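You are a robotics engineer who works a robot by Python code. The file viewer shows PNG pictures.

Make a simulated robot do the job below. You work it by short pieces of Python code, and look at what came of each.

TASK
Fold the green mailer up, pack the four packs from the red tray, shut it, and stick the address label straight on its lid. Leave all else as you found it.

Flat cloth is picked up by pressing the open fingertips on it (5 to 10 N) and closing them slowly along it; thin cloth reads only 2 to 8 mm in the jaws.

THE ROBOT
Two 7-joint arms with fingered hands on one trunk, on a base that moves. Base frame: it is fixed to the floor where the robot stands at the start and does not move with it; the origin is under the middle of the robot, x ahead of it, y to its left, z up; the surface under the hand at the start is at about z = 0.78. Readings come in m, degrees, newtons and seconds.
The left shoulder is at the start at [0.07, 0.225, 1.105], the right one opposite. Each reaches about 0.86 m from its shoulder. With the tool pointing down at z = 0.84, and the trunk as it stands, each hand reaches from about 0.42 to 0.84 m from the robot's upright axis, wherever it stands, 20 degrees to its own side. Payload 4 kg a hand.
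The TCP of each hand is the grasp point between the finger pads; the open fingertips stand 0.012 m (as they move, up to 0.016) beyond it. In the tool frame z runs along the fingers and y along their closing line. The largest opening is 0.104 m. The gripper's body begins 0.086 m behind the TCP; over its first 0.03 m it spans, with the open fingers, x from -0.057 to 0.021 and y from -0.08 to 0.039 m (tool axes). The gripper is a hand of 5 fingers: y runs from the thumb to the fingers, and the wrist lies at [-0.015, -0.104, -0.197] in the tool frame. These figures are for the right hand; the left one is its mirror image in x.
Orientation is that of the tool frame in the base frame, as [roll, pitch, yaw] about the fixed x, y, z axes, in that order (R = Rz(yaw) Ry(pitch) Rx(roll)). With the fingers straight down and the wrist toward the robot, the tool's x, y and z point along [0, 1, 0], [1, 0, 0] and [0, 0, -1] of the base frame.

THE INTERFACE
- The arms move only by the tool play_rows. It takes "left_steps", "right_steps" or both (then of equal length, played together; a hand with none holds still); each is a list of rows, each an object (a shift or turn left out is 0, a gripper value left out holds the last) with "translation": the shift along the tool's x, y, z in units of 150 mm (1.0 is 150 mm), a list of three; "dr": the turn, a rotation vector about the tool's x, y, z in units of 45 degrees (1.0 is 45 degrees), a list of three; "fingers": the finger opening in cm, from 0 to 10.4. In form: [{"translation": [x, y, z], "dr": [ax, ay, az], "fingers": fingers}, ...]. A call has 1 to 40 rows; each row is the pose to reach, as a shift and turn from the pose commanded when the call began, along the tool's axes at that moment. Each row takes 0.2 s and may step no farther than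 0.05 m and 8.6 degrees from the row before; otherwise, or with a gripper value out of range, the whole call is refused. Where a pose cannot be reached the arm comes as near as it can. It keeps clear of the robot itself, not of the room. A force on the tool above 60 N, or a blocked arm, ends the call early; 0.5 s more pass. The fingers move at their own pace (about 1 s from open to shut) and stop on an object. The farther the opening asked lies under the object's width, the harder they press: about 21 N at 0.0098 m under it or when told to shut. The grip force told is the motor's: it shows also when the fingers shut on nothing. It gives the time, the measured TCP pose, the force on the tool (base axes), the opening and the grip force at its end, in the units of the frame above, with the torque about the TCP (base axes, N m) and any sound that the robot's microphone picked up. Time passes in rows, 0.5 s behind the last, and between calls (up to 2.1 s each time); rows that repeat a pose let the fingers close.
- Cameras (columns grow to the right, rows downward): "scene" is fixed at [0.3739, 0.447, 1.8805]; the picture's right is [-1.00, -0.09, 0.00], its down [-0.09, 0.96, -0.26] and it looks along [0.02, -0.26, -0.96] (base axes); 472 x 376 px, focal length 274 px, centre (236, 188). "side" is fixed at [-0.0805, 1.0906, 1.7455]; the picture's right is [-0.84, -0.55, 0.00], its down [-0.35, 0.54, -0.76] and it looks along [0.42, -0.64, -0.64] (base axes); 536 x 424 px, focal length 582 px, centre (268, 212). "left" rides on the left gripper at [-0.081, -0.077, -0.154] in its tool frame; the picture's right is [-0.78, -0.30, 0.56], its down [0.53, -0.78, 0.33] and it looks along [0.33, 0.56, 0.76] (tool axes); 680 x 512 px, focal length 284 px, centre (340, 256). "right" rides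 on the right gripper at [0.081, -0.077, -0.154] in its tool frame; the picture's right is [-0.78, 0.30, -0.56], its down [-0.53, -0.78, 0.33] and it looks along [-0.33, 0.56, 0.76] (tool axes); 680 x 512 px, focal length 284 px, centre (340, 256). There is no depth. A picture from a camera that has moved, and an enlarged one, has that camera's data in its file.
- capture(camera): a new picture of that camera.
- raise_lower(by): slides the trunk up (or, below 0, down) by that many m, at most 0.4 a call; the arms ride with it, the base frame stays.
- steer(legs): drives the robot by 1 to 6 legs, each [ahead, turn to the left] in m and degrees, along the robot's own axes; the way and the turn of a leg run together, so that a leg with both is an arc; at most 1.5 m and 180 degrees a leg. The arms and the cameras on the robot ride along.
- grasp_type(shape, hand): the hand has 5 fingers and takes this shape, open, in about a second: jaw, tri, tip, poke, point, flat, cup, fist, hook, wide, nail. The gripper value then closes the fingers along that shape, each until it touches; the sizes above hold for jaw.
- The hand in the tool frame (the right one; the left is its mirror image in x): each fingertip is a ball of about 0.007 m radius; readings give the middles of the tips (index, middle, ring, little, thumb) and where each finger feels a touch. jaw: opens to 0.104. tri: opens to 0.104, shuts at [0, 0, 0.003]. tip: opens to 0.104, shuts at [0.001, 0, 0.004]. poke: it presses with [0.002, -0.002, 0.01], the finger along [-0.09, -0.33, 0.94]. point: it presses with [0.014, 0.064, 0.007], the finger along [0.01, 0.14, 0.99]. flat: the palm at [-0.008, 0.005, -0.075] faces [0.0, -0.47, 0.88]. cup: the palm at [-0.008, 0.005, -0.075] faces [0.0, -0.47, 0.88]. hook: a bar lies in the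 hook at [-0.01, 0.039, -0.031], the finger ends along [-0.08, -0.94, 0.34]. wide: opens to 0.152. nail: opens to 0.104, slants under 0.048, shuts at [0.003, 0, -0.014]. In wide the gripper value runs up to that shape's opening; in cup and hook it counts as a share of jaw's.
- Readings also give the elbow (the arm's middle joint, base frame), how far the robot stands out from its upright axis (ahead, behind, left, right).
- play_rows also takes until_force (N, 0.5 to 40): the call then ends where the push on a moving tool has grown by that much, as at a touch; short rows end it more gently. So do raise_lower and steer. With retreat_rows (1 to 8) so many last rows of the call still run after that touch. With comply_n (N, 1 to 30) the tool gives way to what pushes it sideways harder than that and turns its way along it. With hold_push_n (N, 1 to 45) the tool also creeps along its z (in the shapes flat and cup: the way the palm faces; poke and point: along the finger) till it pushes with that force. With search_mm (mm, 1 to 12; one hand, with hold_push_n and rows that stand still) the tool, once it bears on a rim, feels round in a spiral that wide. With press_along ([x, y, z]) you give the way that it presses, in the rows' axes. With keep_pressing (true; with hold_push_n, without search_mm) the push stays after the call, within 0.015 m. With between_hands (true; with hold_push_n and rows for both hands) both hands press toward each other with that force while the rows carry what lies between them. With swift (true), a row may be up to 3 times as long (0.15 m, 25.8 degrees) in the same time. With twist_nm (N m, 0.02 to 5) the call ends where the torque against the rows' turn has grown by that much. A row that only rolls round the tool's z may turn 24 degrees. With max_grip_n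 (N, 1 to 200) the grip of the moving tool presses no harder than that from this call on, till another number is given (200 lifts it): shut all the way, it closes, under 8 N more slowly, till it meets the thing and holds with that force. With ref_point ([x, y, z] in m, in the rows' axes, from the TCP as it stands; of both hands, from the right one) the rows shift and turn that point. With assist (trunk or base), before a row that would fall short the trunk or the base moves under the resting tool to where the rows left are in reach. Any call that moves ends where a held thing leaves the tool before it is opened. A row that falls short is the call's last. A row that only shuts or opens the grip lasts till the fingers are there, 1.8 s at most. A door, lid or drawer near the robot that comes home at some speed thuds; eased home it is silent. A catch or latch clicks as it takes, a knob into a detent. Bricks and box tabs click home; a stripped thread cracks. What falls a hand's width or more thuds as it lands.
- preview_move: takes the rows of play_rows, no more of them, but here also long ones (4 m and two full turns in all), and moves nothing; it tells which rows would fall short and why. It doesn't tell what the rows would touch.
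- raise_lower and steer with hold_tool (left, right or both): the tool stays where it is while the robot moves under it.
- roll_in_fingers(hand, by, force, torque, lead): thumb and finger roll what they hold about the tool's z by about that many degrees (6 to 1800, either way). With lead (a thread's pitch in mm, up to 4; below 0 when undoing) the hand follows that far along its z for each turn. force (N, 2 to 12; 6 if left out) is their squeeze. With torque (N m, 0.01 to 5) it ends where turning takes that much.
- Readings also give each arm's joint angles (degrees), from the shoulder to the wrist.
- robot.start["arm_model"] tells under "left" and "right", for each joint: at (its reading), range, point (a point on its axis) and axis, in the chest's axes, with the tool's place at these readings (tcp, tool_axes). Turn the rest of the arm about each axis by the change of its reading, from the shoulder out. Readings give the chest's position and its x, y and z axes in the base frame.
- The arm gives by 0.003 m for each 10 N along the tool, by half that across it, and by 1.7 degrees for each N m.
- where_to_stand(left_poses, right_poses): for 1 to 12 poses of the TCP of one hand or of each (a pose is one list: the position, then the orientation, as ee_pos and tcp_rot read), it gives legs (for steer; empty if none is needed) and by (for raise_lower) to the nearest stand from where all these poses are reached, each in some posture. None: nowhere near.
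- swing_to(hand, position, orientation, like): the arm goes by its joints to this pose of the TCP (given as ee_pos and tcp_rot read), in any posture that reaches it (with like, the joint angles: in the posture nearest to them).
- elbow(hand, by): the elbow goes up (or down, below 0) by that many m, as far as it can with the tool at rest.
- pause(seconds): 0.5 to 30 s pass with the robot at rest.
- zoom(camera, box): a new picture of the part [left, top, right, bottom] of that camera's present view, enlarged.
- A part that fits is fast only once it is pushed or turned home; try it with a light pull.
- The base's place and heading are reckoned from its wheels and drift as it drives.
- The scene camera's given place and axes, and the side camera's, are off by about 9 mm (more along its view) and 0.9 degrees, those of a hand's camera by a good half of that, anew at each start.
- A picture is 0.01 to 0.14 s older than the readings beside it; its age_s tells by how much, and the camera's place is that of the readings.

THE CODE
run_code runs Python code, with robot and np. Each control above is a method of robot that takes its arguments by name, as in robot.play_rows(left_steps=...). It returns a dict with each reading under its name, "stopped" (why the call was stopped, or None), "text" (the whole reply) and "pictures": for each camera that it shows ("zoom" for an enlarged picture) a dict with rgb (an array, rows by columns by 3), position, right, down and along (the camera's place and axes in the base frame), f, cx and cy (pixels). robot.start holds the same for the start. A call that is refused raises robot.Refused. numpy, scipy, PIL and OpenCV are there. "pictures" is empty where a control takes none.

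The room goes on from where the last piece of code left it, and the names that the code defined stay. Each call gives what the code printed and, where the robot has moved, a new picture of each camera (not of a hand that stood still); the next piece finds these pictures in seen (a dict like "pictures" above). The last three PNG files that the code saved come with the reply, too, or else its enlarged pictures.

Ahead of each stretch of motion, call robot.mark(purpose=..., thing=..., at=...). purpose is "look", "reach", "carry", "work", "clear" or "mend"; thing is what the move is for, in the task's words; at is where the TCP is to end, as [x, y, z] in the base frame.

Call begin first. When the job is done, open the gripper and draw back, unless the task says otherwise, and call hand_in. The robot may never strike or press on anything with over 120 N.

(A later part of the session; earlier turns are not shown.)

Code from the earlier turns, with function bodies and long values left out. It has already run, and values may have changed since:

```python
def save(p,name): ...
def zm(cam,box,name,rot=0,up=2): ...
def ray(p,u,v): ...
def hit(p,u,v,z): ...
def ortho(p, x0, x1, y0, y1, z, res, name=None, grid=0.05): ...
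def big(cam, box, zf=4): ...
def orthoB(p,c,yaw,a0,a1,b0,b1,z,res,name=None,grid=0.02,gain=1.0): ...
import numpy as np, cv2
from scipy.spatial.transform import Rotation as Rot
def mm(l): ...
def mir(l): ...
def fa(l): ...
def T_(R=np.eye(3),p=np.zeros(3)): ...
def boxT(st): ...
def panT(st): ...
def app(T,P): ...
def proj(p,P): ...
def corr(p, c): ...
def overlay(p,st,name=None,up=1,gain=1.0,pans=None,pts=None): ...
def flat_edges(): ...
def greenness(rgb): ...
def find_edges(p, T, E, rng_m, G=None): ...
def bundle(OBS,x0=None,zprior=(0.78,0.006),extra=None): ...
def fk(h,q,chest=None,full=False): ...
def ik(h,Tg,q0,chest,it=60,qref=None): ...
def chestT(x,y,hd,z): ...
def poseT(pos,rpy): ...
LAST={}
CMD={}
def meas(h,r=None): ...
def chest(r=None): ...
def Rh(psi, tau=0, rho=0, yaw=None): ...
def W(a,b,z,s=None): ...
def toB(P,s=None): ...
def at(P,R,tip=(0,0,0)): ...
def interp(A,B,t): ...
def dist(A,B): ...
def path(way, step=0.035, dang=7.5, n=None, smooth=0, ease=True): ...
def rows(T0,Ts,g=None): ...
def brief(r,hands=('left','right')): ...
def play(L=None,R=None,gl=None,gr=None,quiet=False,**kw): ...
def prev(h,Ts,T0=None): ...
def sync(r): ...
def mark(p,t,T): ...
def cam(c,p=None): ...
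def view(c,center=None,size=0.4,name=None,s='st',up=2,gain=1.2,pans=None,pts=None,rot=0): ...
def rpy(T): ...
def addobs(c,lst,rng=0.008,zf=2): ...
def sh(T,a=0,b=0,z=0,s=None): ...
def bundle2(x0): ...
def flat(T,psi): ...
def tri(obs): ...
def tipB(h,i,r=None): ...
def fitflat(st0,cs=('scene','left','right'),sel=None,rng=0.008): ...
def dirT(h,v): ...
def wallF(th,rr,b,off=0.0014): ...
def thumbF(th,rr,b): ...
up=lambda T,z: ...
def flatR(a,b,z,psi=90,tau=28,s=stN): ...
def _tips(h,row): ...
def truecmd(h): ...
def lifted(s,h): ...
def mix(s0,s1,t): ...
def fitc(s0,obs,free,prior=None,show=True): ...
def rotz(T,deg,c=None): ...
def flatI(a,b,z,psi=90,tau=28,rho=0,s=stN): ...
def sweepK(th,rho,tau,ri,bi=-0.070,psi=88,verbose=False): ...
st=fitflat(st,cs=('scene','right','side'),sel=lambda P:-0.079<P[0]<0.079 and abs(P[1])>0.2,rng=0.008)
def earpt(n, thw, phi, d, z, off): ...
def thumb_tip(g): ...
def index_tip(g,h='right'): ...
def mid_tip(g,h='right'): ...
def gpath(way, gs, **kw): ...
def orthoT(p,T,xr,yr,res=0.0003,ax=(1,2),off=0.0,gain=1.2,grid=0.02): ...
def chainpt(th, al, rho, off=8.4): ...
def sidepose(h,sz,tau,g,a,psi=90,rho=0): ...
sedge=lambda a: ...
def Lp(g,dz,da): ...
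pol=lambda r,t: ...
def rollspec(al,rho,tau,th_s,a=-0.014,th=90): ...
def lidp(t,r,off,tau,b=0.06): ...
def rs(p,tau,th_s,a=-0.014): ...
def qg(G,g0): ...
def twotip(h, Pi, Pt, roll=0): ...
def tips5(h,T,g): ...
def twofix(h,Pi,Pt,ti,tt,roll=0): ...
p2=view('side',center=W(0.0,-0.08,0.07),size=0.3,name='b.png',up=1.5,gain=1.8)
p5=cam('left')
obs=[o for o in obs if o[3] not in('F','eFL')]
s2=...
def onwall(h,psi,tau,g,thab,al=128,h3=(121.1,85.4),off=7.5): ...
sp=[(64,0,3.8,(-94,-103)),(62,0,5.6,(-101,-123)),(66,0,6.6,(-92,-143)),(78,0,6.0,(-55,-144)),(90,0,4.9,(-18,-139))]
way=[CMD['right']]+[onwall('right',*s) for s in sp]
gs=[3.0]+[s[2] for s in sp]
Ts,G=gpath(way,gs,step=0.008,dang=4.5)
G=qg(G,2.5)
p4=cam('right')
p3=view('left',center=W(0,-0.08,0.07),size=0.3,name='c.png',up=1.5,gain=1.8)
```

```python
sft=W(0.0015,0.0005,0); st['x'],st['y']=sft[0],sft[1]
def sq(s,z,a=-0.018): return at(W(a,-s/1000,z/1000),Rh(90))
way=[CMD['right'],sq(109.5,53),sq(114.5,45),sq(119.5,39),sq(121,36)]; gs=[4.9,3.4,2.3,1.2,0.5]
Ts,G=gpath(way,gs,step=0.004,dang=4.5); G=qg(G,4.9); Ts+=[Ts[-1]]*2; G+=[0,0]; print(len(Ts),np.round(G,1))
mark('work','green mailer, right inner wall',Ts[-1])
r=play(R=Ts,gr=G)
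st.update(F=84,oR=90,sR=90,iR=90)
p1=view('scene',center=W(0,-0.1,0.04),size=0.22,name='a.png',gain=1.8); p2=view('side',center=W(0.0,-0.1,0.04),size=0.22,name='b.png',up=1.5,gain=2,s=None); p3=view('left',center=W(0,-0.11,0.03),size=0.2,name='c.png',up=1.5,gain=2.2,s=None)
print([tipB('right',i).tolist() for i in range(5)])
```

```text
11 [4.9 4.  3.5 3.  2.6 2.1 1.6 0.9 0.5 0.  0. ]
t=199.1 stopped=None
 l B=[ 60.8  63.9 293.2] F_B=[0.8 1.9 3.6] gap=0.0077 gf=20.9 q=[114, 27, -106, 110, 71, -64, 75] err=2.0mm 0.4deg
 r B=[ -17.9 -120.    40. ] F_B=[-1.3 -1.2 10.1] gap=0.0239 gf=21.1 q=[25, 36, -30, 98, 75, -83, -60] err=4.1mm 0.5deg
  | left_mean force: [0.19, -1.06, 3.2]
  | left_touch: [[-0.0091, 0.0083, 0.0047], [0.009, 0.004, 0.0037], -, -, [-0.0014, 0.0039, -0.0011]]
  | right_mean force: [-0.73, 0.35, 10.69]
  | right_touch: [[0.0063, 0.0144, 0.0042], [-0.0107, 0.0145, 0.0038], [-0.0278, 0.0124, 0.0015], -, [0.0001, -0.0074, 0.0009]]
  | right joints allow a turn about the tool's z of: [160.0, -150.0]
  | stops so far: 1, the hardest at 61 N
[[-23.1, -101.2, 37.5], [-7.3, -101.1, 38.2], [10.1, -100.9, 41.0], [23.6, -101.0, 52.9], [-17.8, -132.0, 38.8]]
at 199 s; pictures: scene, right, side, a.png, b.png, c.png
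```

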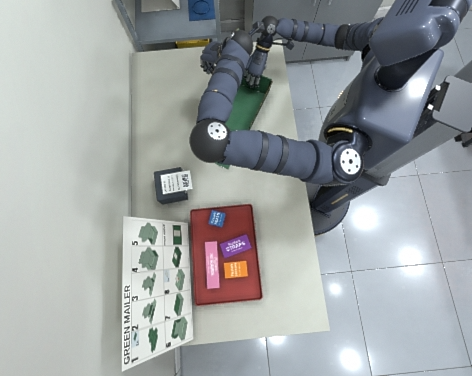

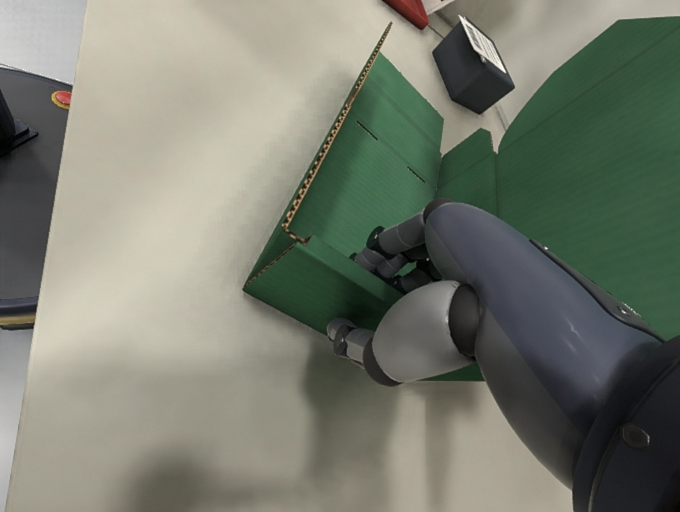

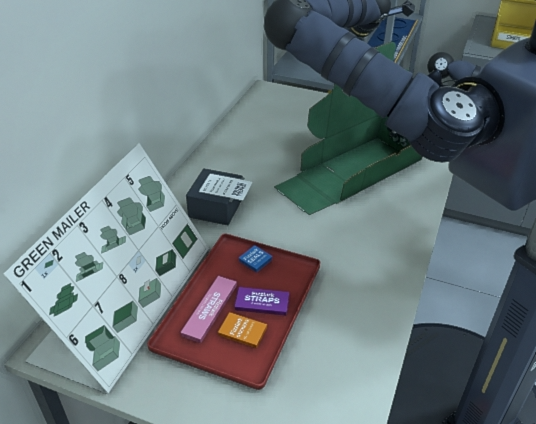

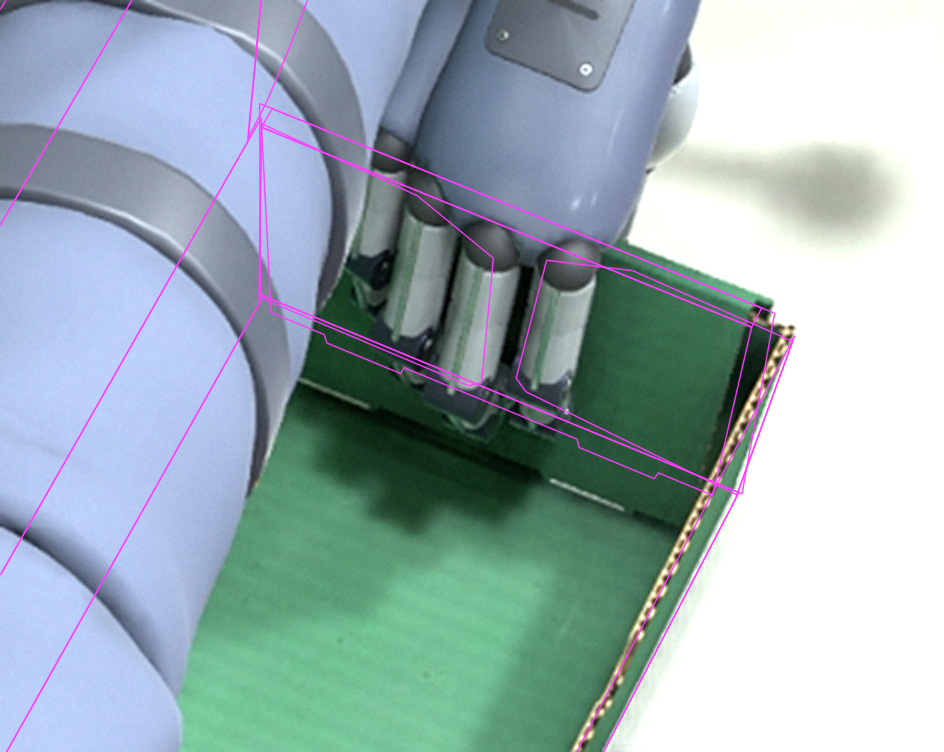

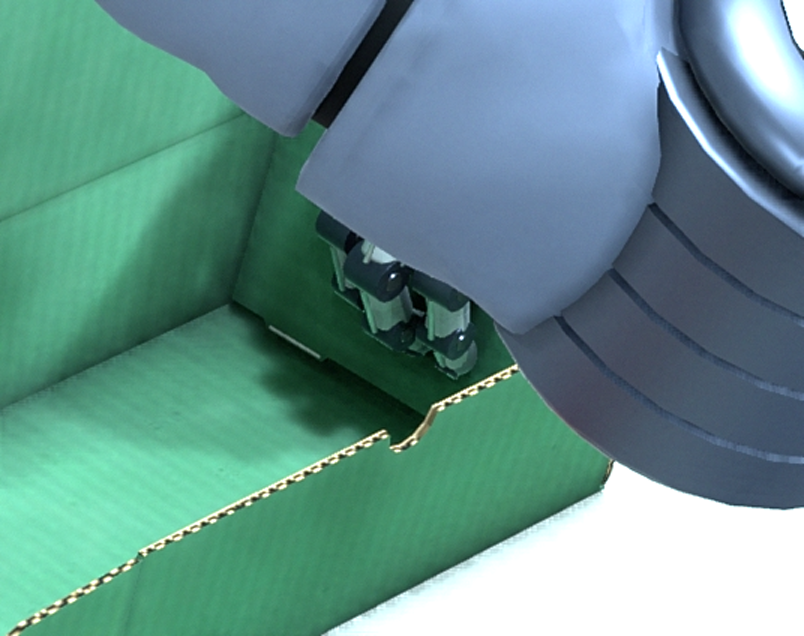

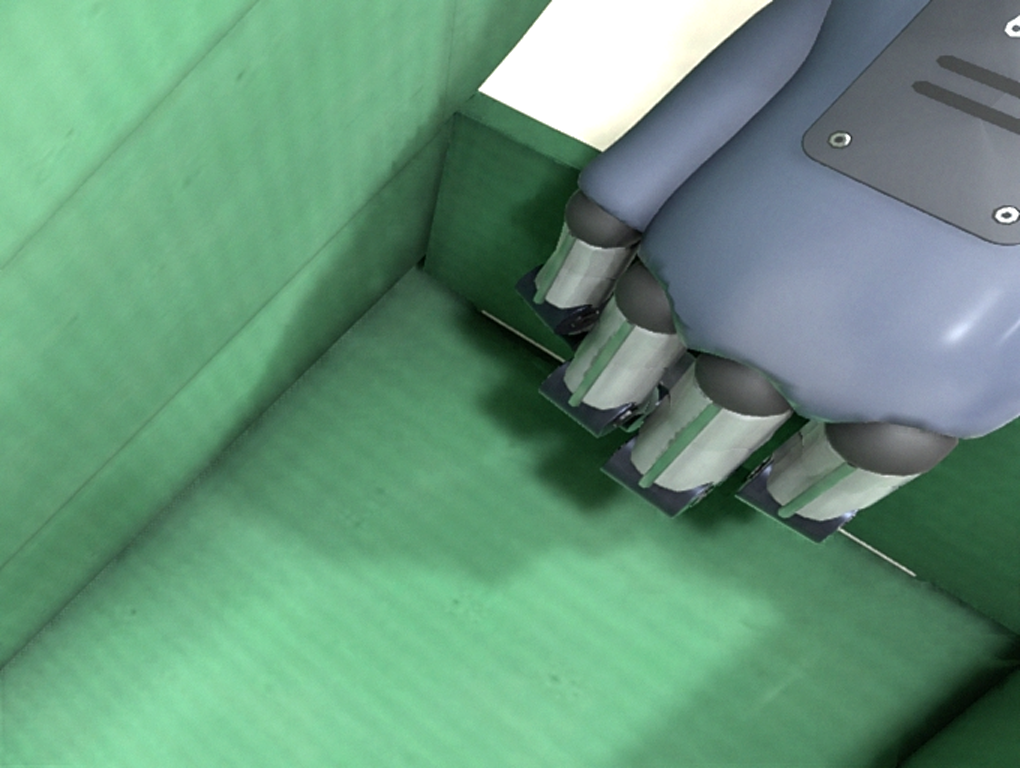

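```python
q=view('right',center=W(-0.078,-0.118,0.075),size=0.06,name='a.png',s=None,up=1.5,gain=2.0)
obs=[(p3,426,264,'iR',(74,-298,0)),(p3,456,112,'iR',(77,-217,0)),(p3,480,92,'sR',(77,-210,0)),(p2,232,298,'iR',(74,-298,0)),(p1,550,480,'iR',(-30,-301.5,0)),(p1,624,510,'iR',(-55,-301.5,0)),(p1,771,302,'oR',(-81,-210,0))]
s2=fitc(dict(st,iR=75),obs,['x','y','oR','sR','iR'],prior={'x':0.002,'y':0.002})
overlay(q,s2,'b.png',up=1.5,gain=2); print(LAST['r']['right_ft_torque'],boxT(st)[:3,:3].T@np.array(LAST['r']['right_ft_torque']))
```

```text
{'x': (0.4242, 0.0011), 'y': (-0.2179, 0.002), 'oR': (88.6, 1.7), 'sR': (77.2, 13.8), 'iR': (92.2, 12.9)} res mm [0.6 0.9 1.2 2.1 0.5 1.1 0.8]
[0.06, 0.05, 0.03] [0.039  0.0676 0.03  ]
at 199 s; pictures: a.png, b.png
```

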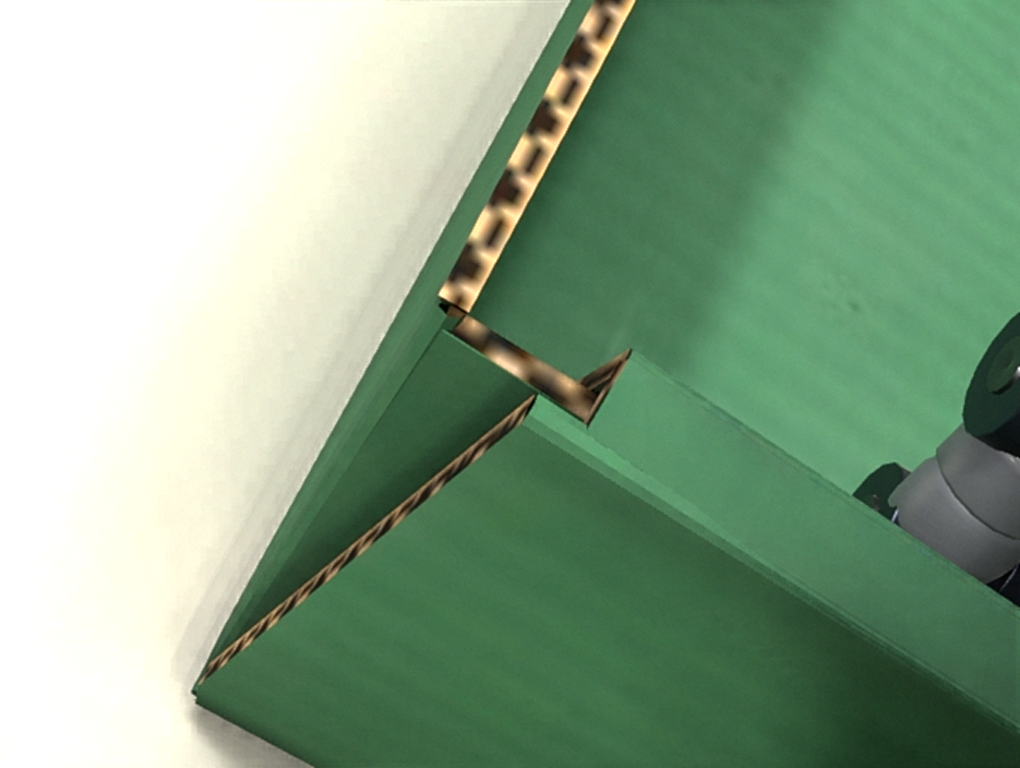

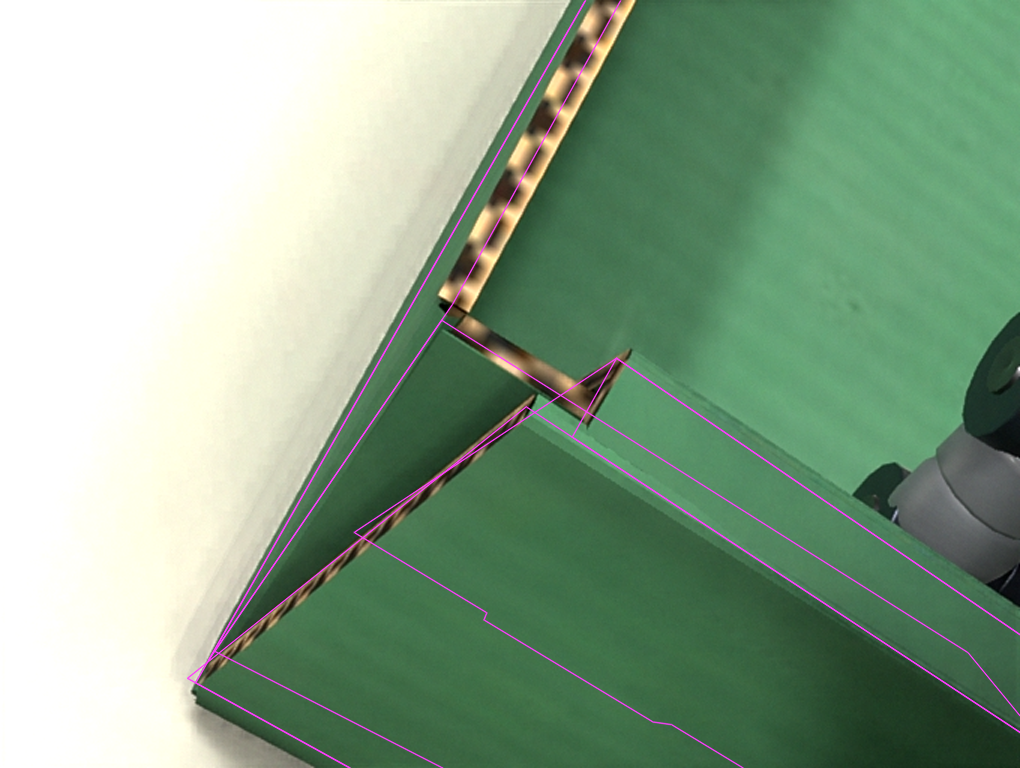

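```python
st.update(s2)
Tm=meas('right'); th=np.array(LAST['r']['right_fingertips'][4]); P=app(Tm,th)
Rn=CMD['right'][:3,:3]@Rot.from_euler('x',-8,degrees=True).as_matrix()
Tg=at(P+boxT(st)[:3,:3]@[0,-0.002,0.001],Rn,th)
Ts=path([CMD['right'],Tg],n=4)+[Tg]
mark('work','green mailer, right tabs',Tg)
r=play(R=Ts,gr=0)
p1=view('scene',center=W(0,-0.1,0.04),size=0.22,name='a.png',gain=1.8,s=None); p3=view('left',center=W(0,-0.11,0.03),size=0.2,name='c.png',up=1.5,gain=2.2,s=None)
print([tipB('right',i).tolist() for i in range(5)])
```

```text
t=200.7 stopped=None
 l B=[ 58.8  61.8 293.9] F_B=[ 0.2 -1.1  4.4] gap=0.0074 gf=20.9 q=[114, 27, -106, 110, 71, -64, 75] err=2.9mm 0.3deg
 r B=[ -20.7 -122.2   42.3] F_B=[-0.2  1.8  0.2] gap=0.0190 gf=20.8 q=[23, 36, -26, 96, 83, -82, -66] err=1.0mm 0.4deg
  | left_touch: [[-0.0049, 0.0089, 0.0037], [0.0084, 0.0048, 0.0032], -, -, [-0.0003, 0.0046, -0.0014]]
  | right_touch: [[0.008, 0.0128, 0.0034], [-0.01, 0.0131, 0.0026], [-0.0275, 0.0124, 0.0008], [-0.0433, 0.0116, -0.0121], [-0.0006, -0.0062, 0.0025]]
  | right joints allow a turn about the tool's z of: [160.0, -140.0]
  | stops so far: 1, the hardest at 61 N
[[-27.4, -104.7, 39.5], [-10.0, -104.0, 42.3], [6.5, -104.1, 44.0], [22.6, -107.0, 56.5], [-20.4, -133.3, 40.1]]
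at 201 s; pictures: scene, right, side, a.png, c.png
```

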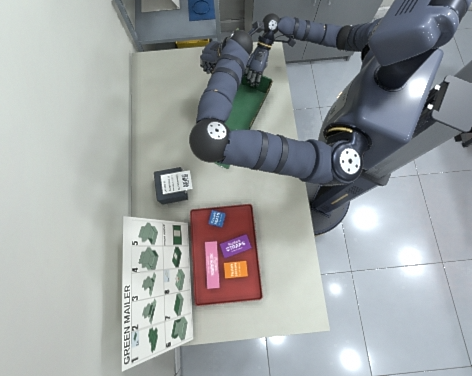

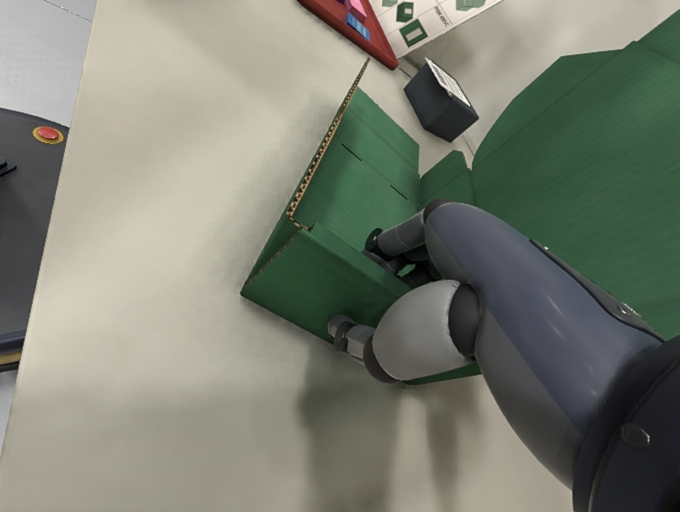

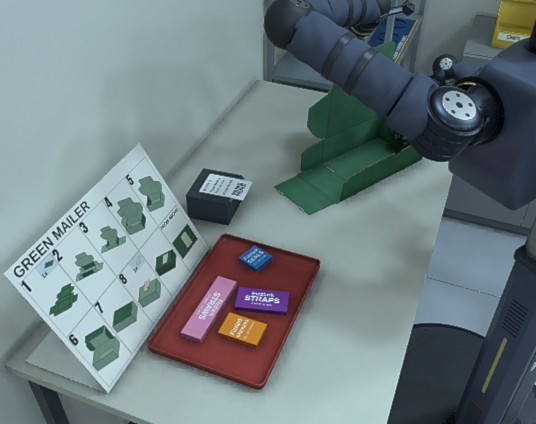

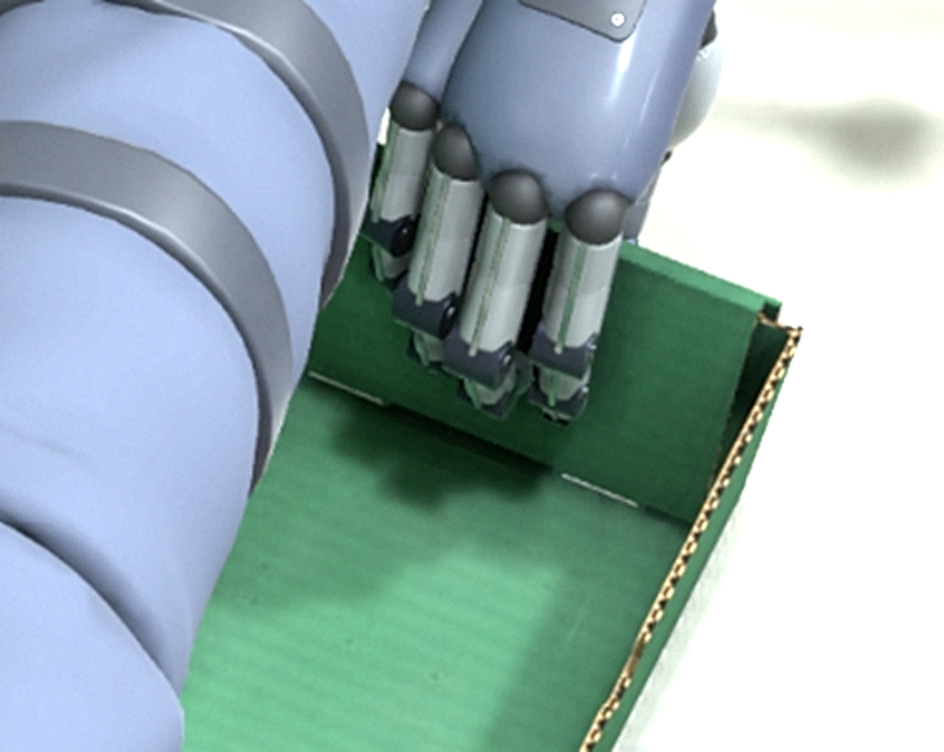

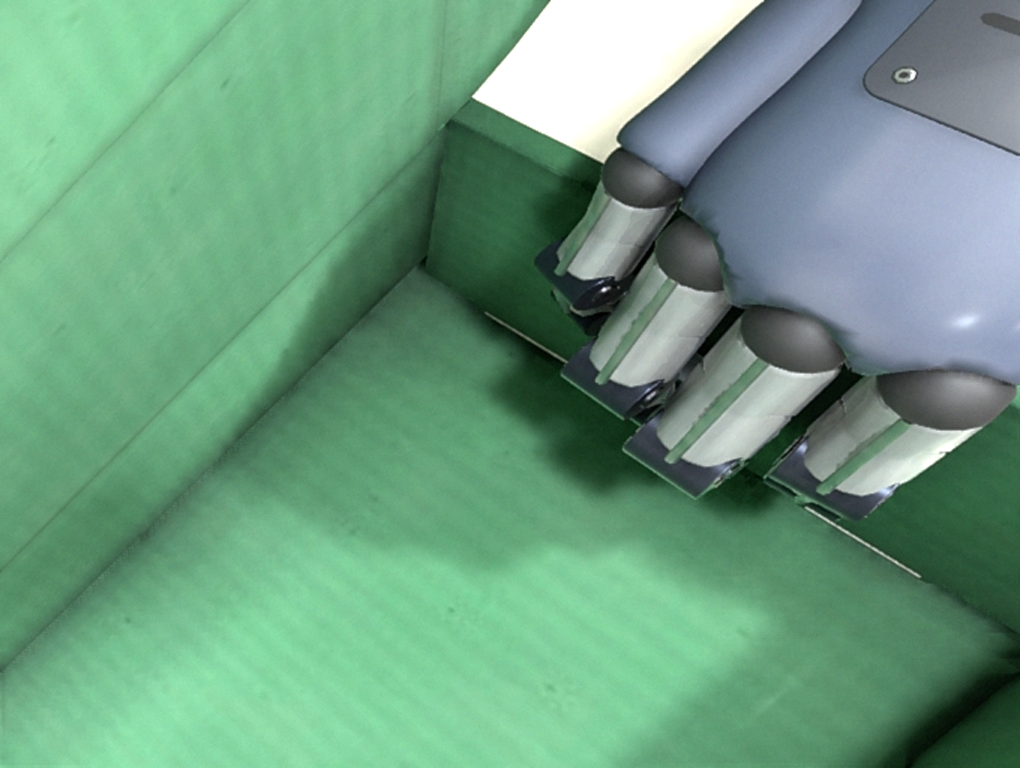

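```python
def sq(s,z,tau=0,a=-0.0205): return at(W(a,-s/1000,z/1000),Rh(90,tau))
T0=CMD['right']
Ts=[sq(119,42,7),sq(116.5,37,4),sq(115.5,29,0),sq(115,22.5,-3),sq(115,21,-4),sq(118,21,-4),sq(119,21.5,-2),sq(120,22.5,1),sq(120.5,23,4),sq(121,23.5,7),sq(121,23.5,7)]
G=[2.4,2.4,2.4,2.4,2.4,0,0,0,0,0,0]
mark('work','green mailer, right tabs',Ts[-1])
r=play(R=Ts,gr=G)
p1=view('scene',center=W(0,-0.1,0.04),size=0.22,name='a.png',gain=1.8,s=None); p3=view('left',center=W(0,-0.11,0.03),size=0.2,name='c.png',up=1.5,gain=2.2,s=None)
print([tipB('right',i).tolist() for i in range(5)])
```

```text
t=204.2 stopped=None
 l B=[ 58.3  62.8 291.6] F_B=[1.5 1.5 3.6] gap=0.0077 gf=20.8 q=[114, 27, -106, 110, 71, -64, 75] err=0.4mm 0.2deg
 r B=[ -21.5 -122.7   22.8] F_B=[-1.  -0.1  0. ] gap=0.0126 gf=21.2 q=[22, 36, -27, 94, 81, -80, -68] err=2.1mm 0.3deg
  | left_touch: [[-0.0095, 0.0093, 0.0046], [0.0084, 0.0047, 0.004], -, -, [-0.0016, 0.0044, -0.0007]]
  | right_touch: [[0.0059, 0.0085, 0.0033], [-0.0104, 0.0082, 0.0027], [-0.0273, 0.0072, -0.0017], [-0.0419, 0.0069, -0.0133], [0.0012, -0.0013, 0.0013]]
  | right joints allow a turn about the tool's z of: [150.0, -140.0]
  | stops so far: 1, the hardest at 61 N
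[[-27.6, -108.5, 20.3], [-10.6, -109.3, 22.5], [5.6, -110.3, 25.7], [20.4, -110.8, 36.6], [-22.7, -129.0, 20.8]]
at 204 s; pictures: scene, right, side, a.png, c.png
```

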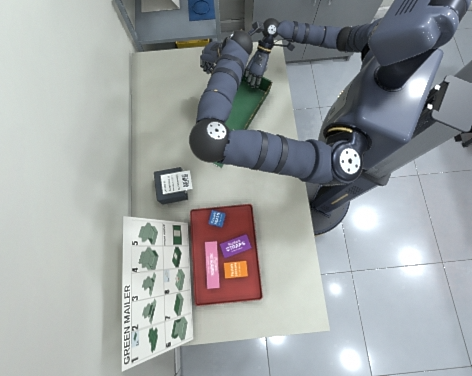

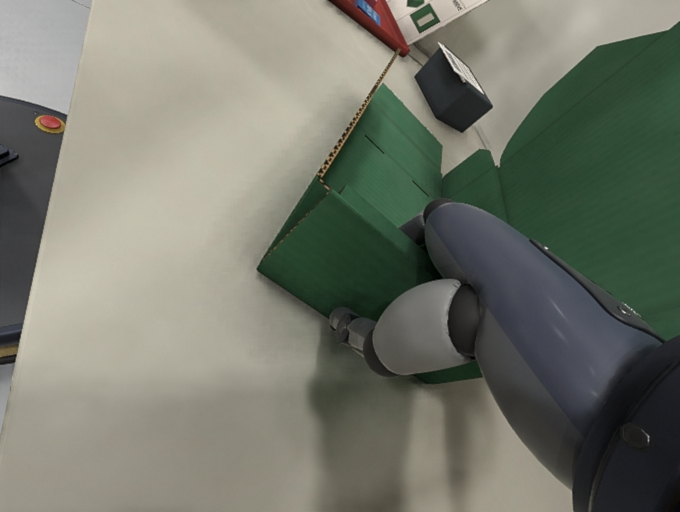

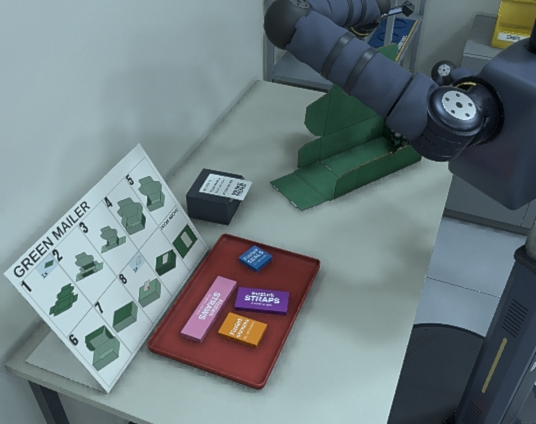

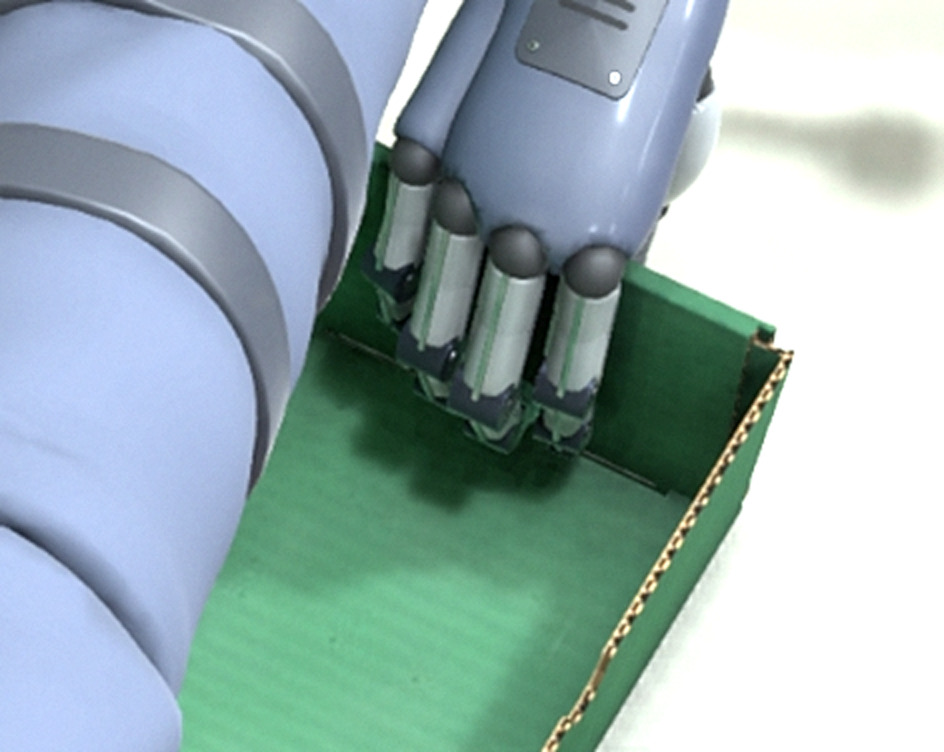

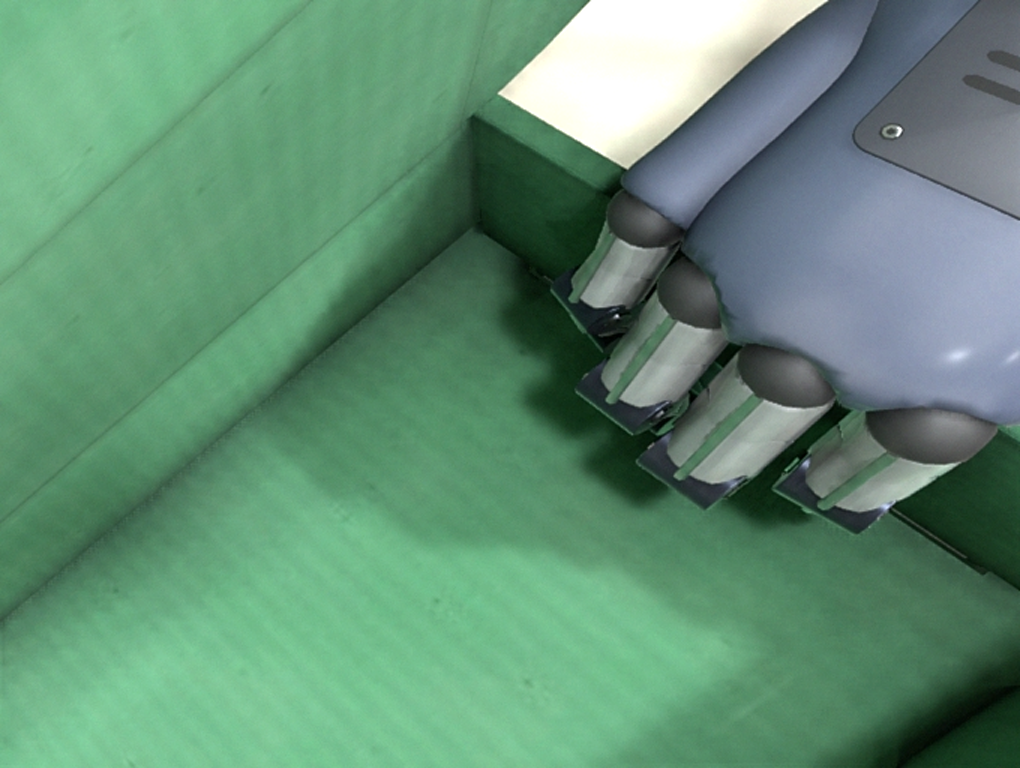

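```python
Ts=[sq(121.5,22,4),sq(121.5,20.5,1),sq(121.5,19,-2),sq(121.5,17.5,-5),sq(121.5,16,-7),sq(121.5,16,-7)]
mark('work','green mailer, right tabs',Ts[-1])
r=play(R=Ts,gr=0)
p1=view('scene',center=W(0,-0.1,0.04),size=0.22,name='a.png',gain=1.8,s=None); p3=view('left',center=W(-0.02,-0.11,0.01),size=0.14,name='c.png',up=1.5,gain=2.6,s=None)
print([tipB('right',i).tolist() for i in range(5)])
```

```text
t=205.6 stopped=None
 l B=[ 57.5  61.5 291.7] F_B=[ 1.3 -2.6  0.5] gap=0.0078 gf=21.2 q=[114, 27, -106, 110, 71, -64, 75] err=1.9mm 0.3deg
 r B=[ -19.6 -120.3   20.1] F_B=[-1.7  1.4  8.1] gap=0.0119 gf=21.2 q=[27, 35, -34, 98, 69, -84, -57] err=4.4mm 0.6deg
  | left_touch: [[-0.0076, 0.0088, 0.004], [0.0082, 0.0051, 0.0042], [0.0259, 0.0009, 0.0007], -, [-0.0004, 0.0044, -0.0026]]
  | right_touch: [[0.0064, 0.0072, 0.0042], [-0.0112, 0.0066, 0.0034], -, -, [-0.0005, -0.0017, 0.0007]]
  | right joints allow a turn about the tool's z of: [150.0, -150.0]
  | stops so far: 1, the hardest at 61 N
[[-24.9, -109.0, 15.3], [-8.4, -108.6, 17.0], [7.1, -108.3, 20.5], [22.8, -105.5, 32.2], [-19.6, -127.2, 20.1]]
at 206 s; pictures: scene, right, side, a.png, c.png
```

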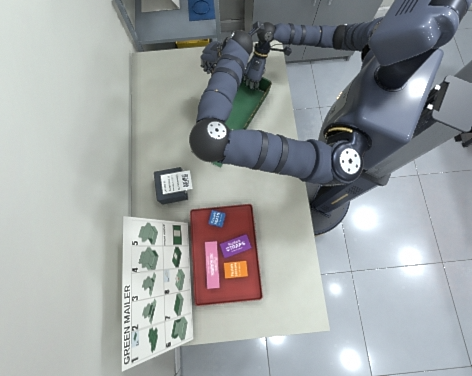

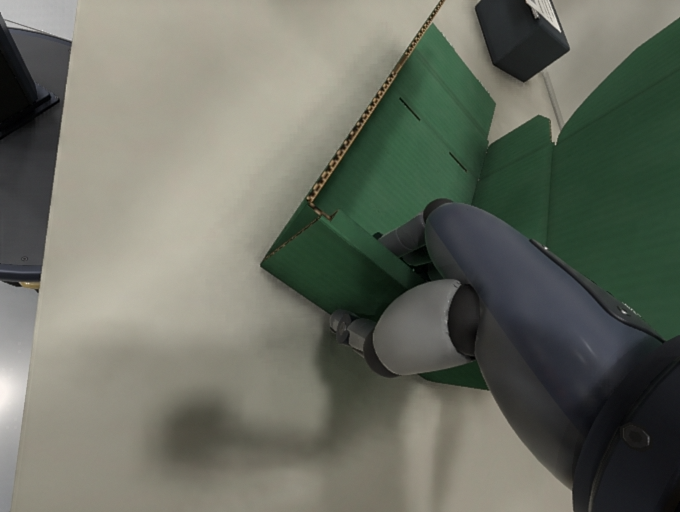

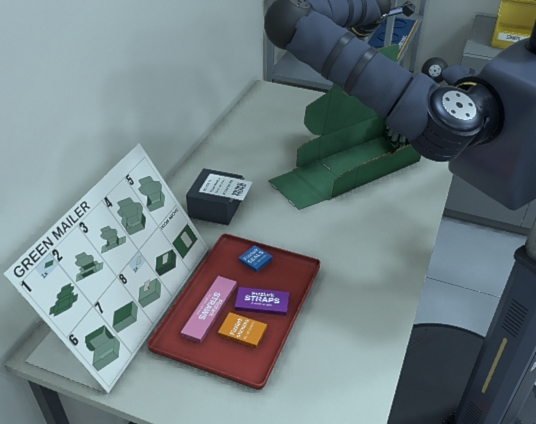

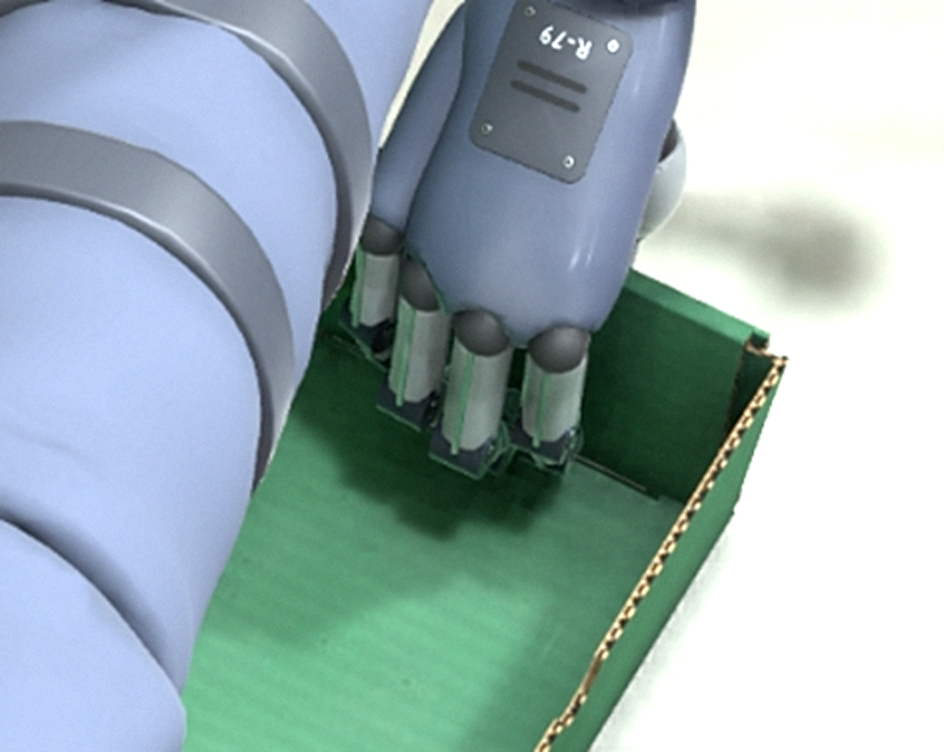

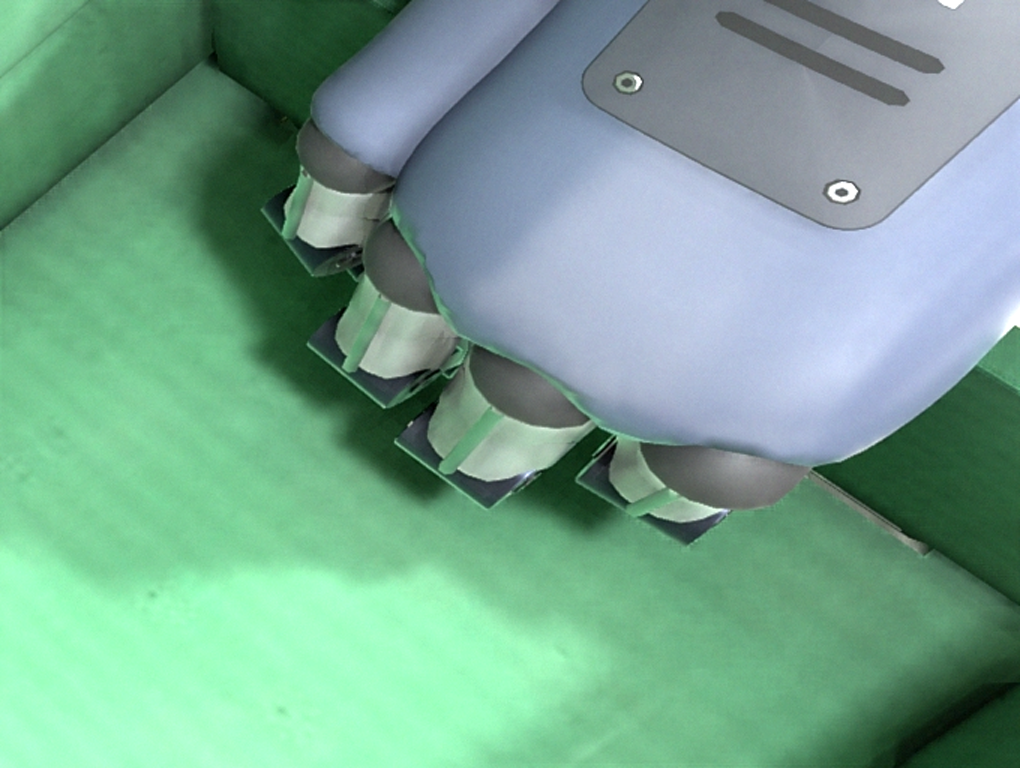

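```python
print(r['text']); print([k for k in r.keys()])
view('scene',center=W(-0.04,-0.112,0.0),size=0.1,name='a.png',gain=2.8,s=None); view('side',center=W(0.04,-0.115,0.01),size=0.14,name='b.png',up=1.5,gain=3,s=None); view('left',center=W(-0.05,-0.113,0.0),size=0.07,name='c.png',up=1.5,gain=3,s=None);
```

```text
clock: 205.6
left_ee_pos: [0.4994, -0.18, 1.0717]
left_tcp_rot: [178.7, 0.2, 52.8]
left_contact_force: [0.3, -2.9, 0.5]
left_ft_torque: [-0.05, -0.08, 0.06]
left_finger_gap: 0.0078
left_finger_force: 21.2
left_shape: jaw
left_fingertips: [[-0.0062, 0.0125, 0.0041], [0.0106, 0.0108, 0.0047], [0.0272, 0.0069, -0.0006], [0.0438, 0.0083, -0.0136], [-0.002, -0.0004, -0.0004]]
left_touch: [[-0.0076, 0.0088, 0.004], [0.0082, 0.0051, 0.0042], [0.0259, 0.0009, 0.0007], -, [-0.0004, 0.0044, -0.0026]]
left_joint angles: [113.8, 26.6, -106.4, 109.7, 70.8, -63.9, 75.3]
left_elbow: [0.4594, 0.2021, 1.3222]
right_ee_pos: [0.3642, -0.324, 0.8001]
right_tcp_rot: [-173.4, 0.4, 159.7]
right_contact_force: [-1.1, 1.9, 8.1]
right_ft_torque: [0.09, -0.03, -0.08]
right_finger_gap: 0.0119
right_finger_force: 21.2
right_shape: jaw
right_fingertips: [[0.0053, 0.0117, 0.0034], [-0.0112, 0.012, 0.0018], [-0.0267, 0.0119, -0.0016], [-0.0425, 0.0134, -0.0134], [-0.0001, -0.0069, 0.0008]]
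right_touch: [[0.0064, 0.0072, 0.0042], [-0.0112, 0.0066, 0.0034], -, -, [-0.0005, -0.0017, 0.0007]]
right_joint angles: [26.6, 34.8, -34.4, 98.2, 68.6, -83.8, -57.1]
right_elbow: [0.045, -0.4526, 0.9657]
right joints allow a turn about the tool's z of: [150.0, -150.0]
trunk travel left (down, up): [-0.701, 0.239]
robot x, y, heading: [-0.0013, 0.0004, -21.7]
stands out: [0.585, 0.27, 0.424, 0.484]
chest position: [-0.0009, -0.0002, 1.2049]
chest axes: [[0.9293, -0.3694, 0.0006], [0.3694, 0.9293, 0.0001], [-0.0006, 0.0001, 1.0]]
stops so far: 1, the hardest at 61 N
['stopped', 'text', 'clock', 'left_ee_pos', 'left_tcp_rot', 'left_contact_force', 'left_ft_torque', 'left_finger_gap', 'left_finger_force', 'left_shape', 'left_fingertips', 'left_touch', 'left_joint angles', 'left_elbow', 'right_ee_pos', 'right_tcp_rot', 'right_contact_force', 'right_ft_torque', 'right_finger_gap', 'right_finger_force', 'right_shape', 'right_fingertips', 'right_touch', 'right_joint angles', 'right_elbow', "right joints allow a turn about the tool's z of", 'trunk travel left (down, up)', 'robot x, y, heading', 'stands out', 'chest position', 'chest axes', 'stops so far', 'pictures']
at 206 s; pictures: a.png, b.png, c.png
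```

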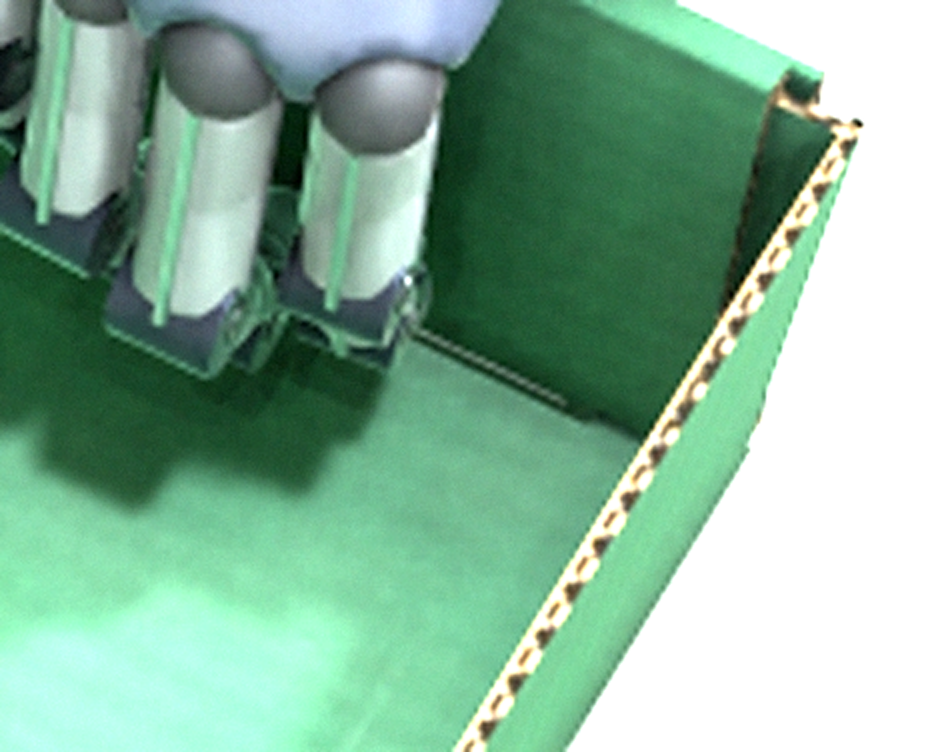

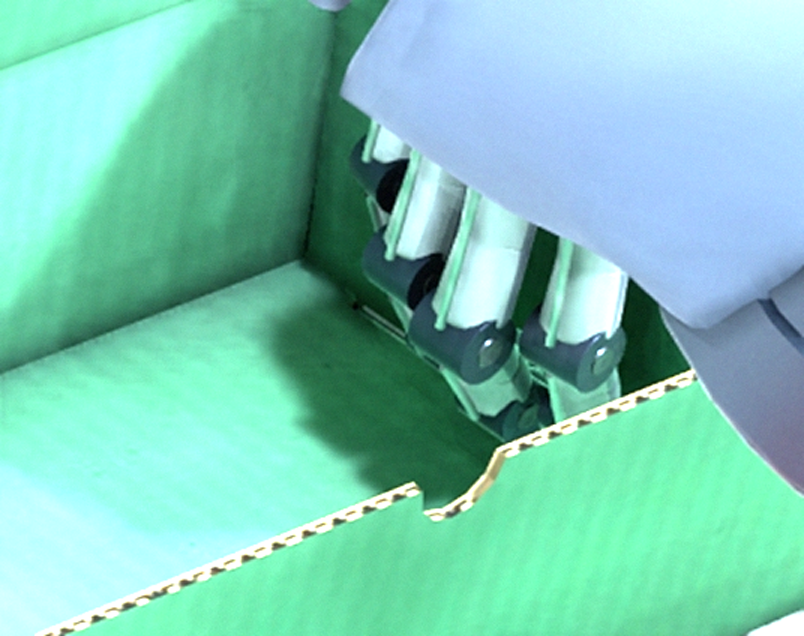

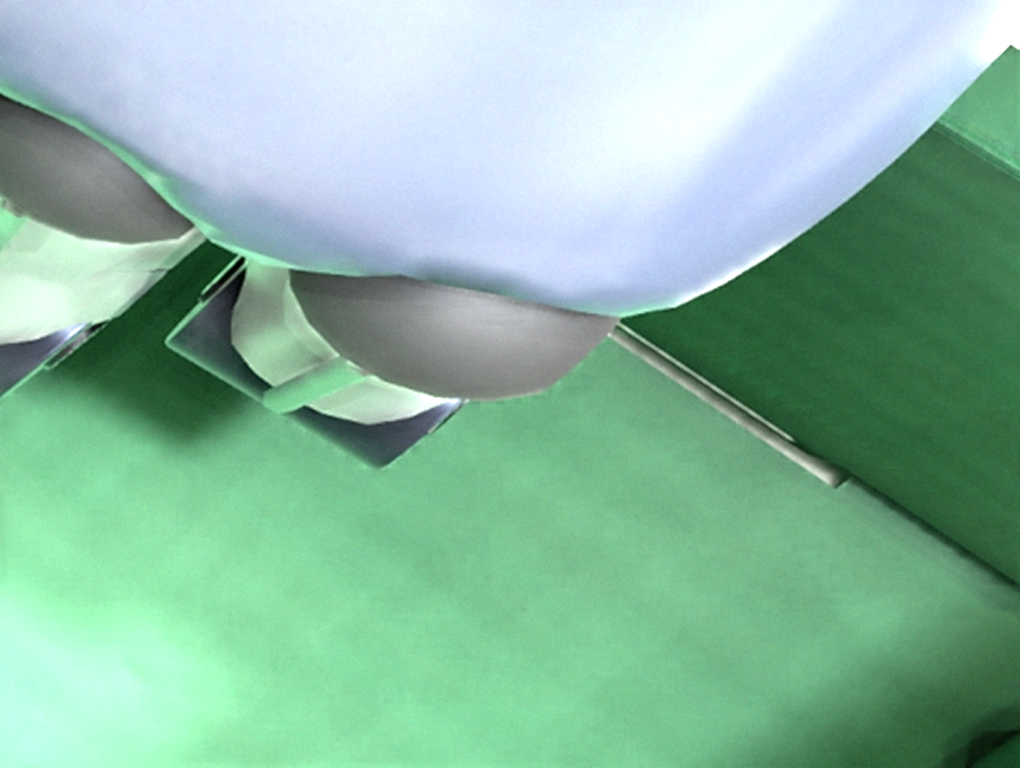

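```python
q=view('right',center=W(-0.078,-0.118,0.075),size=0.05,name='a.png',s=None,up=1.5,gain=2.0)
q2=view('scene',center=W(-0.075,-0.115,0.08),size=0.06,name='b.png',gain=1.6,s=None)
print(toB(q['position']),toB(q2['position']),q['f'],q2['f'])
```

```text
[-0.1057 -0.1775  0.1777] [-0.2833  0.6131  1.093 ] 1238.5 4388.1
at 206 s; pictures: a.png, b.png
```

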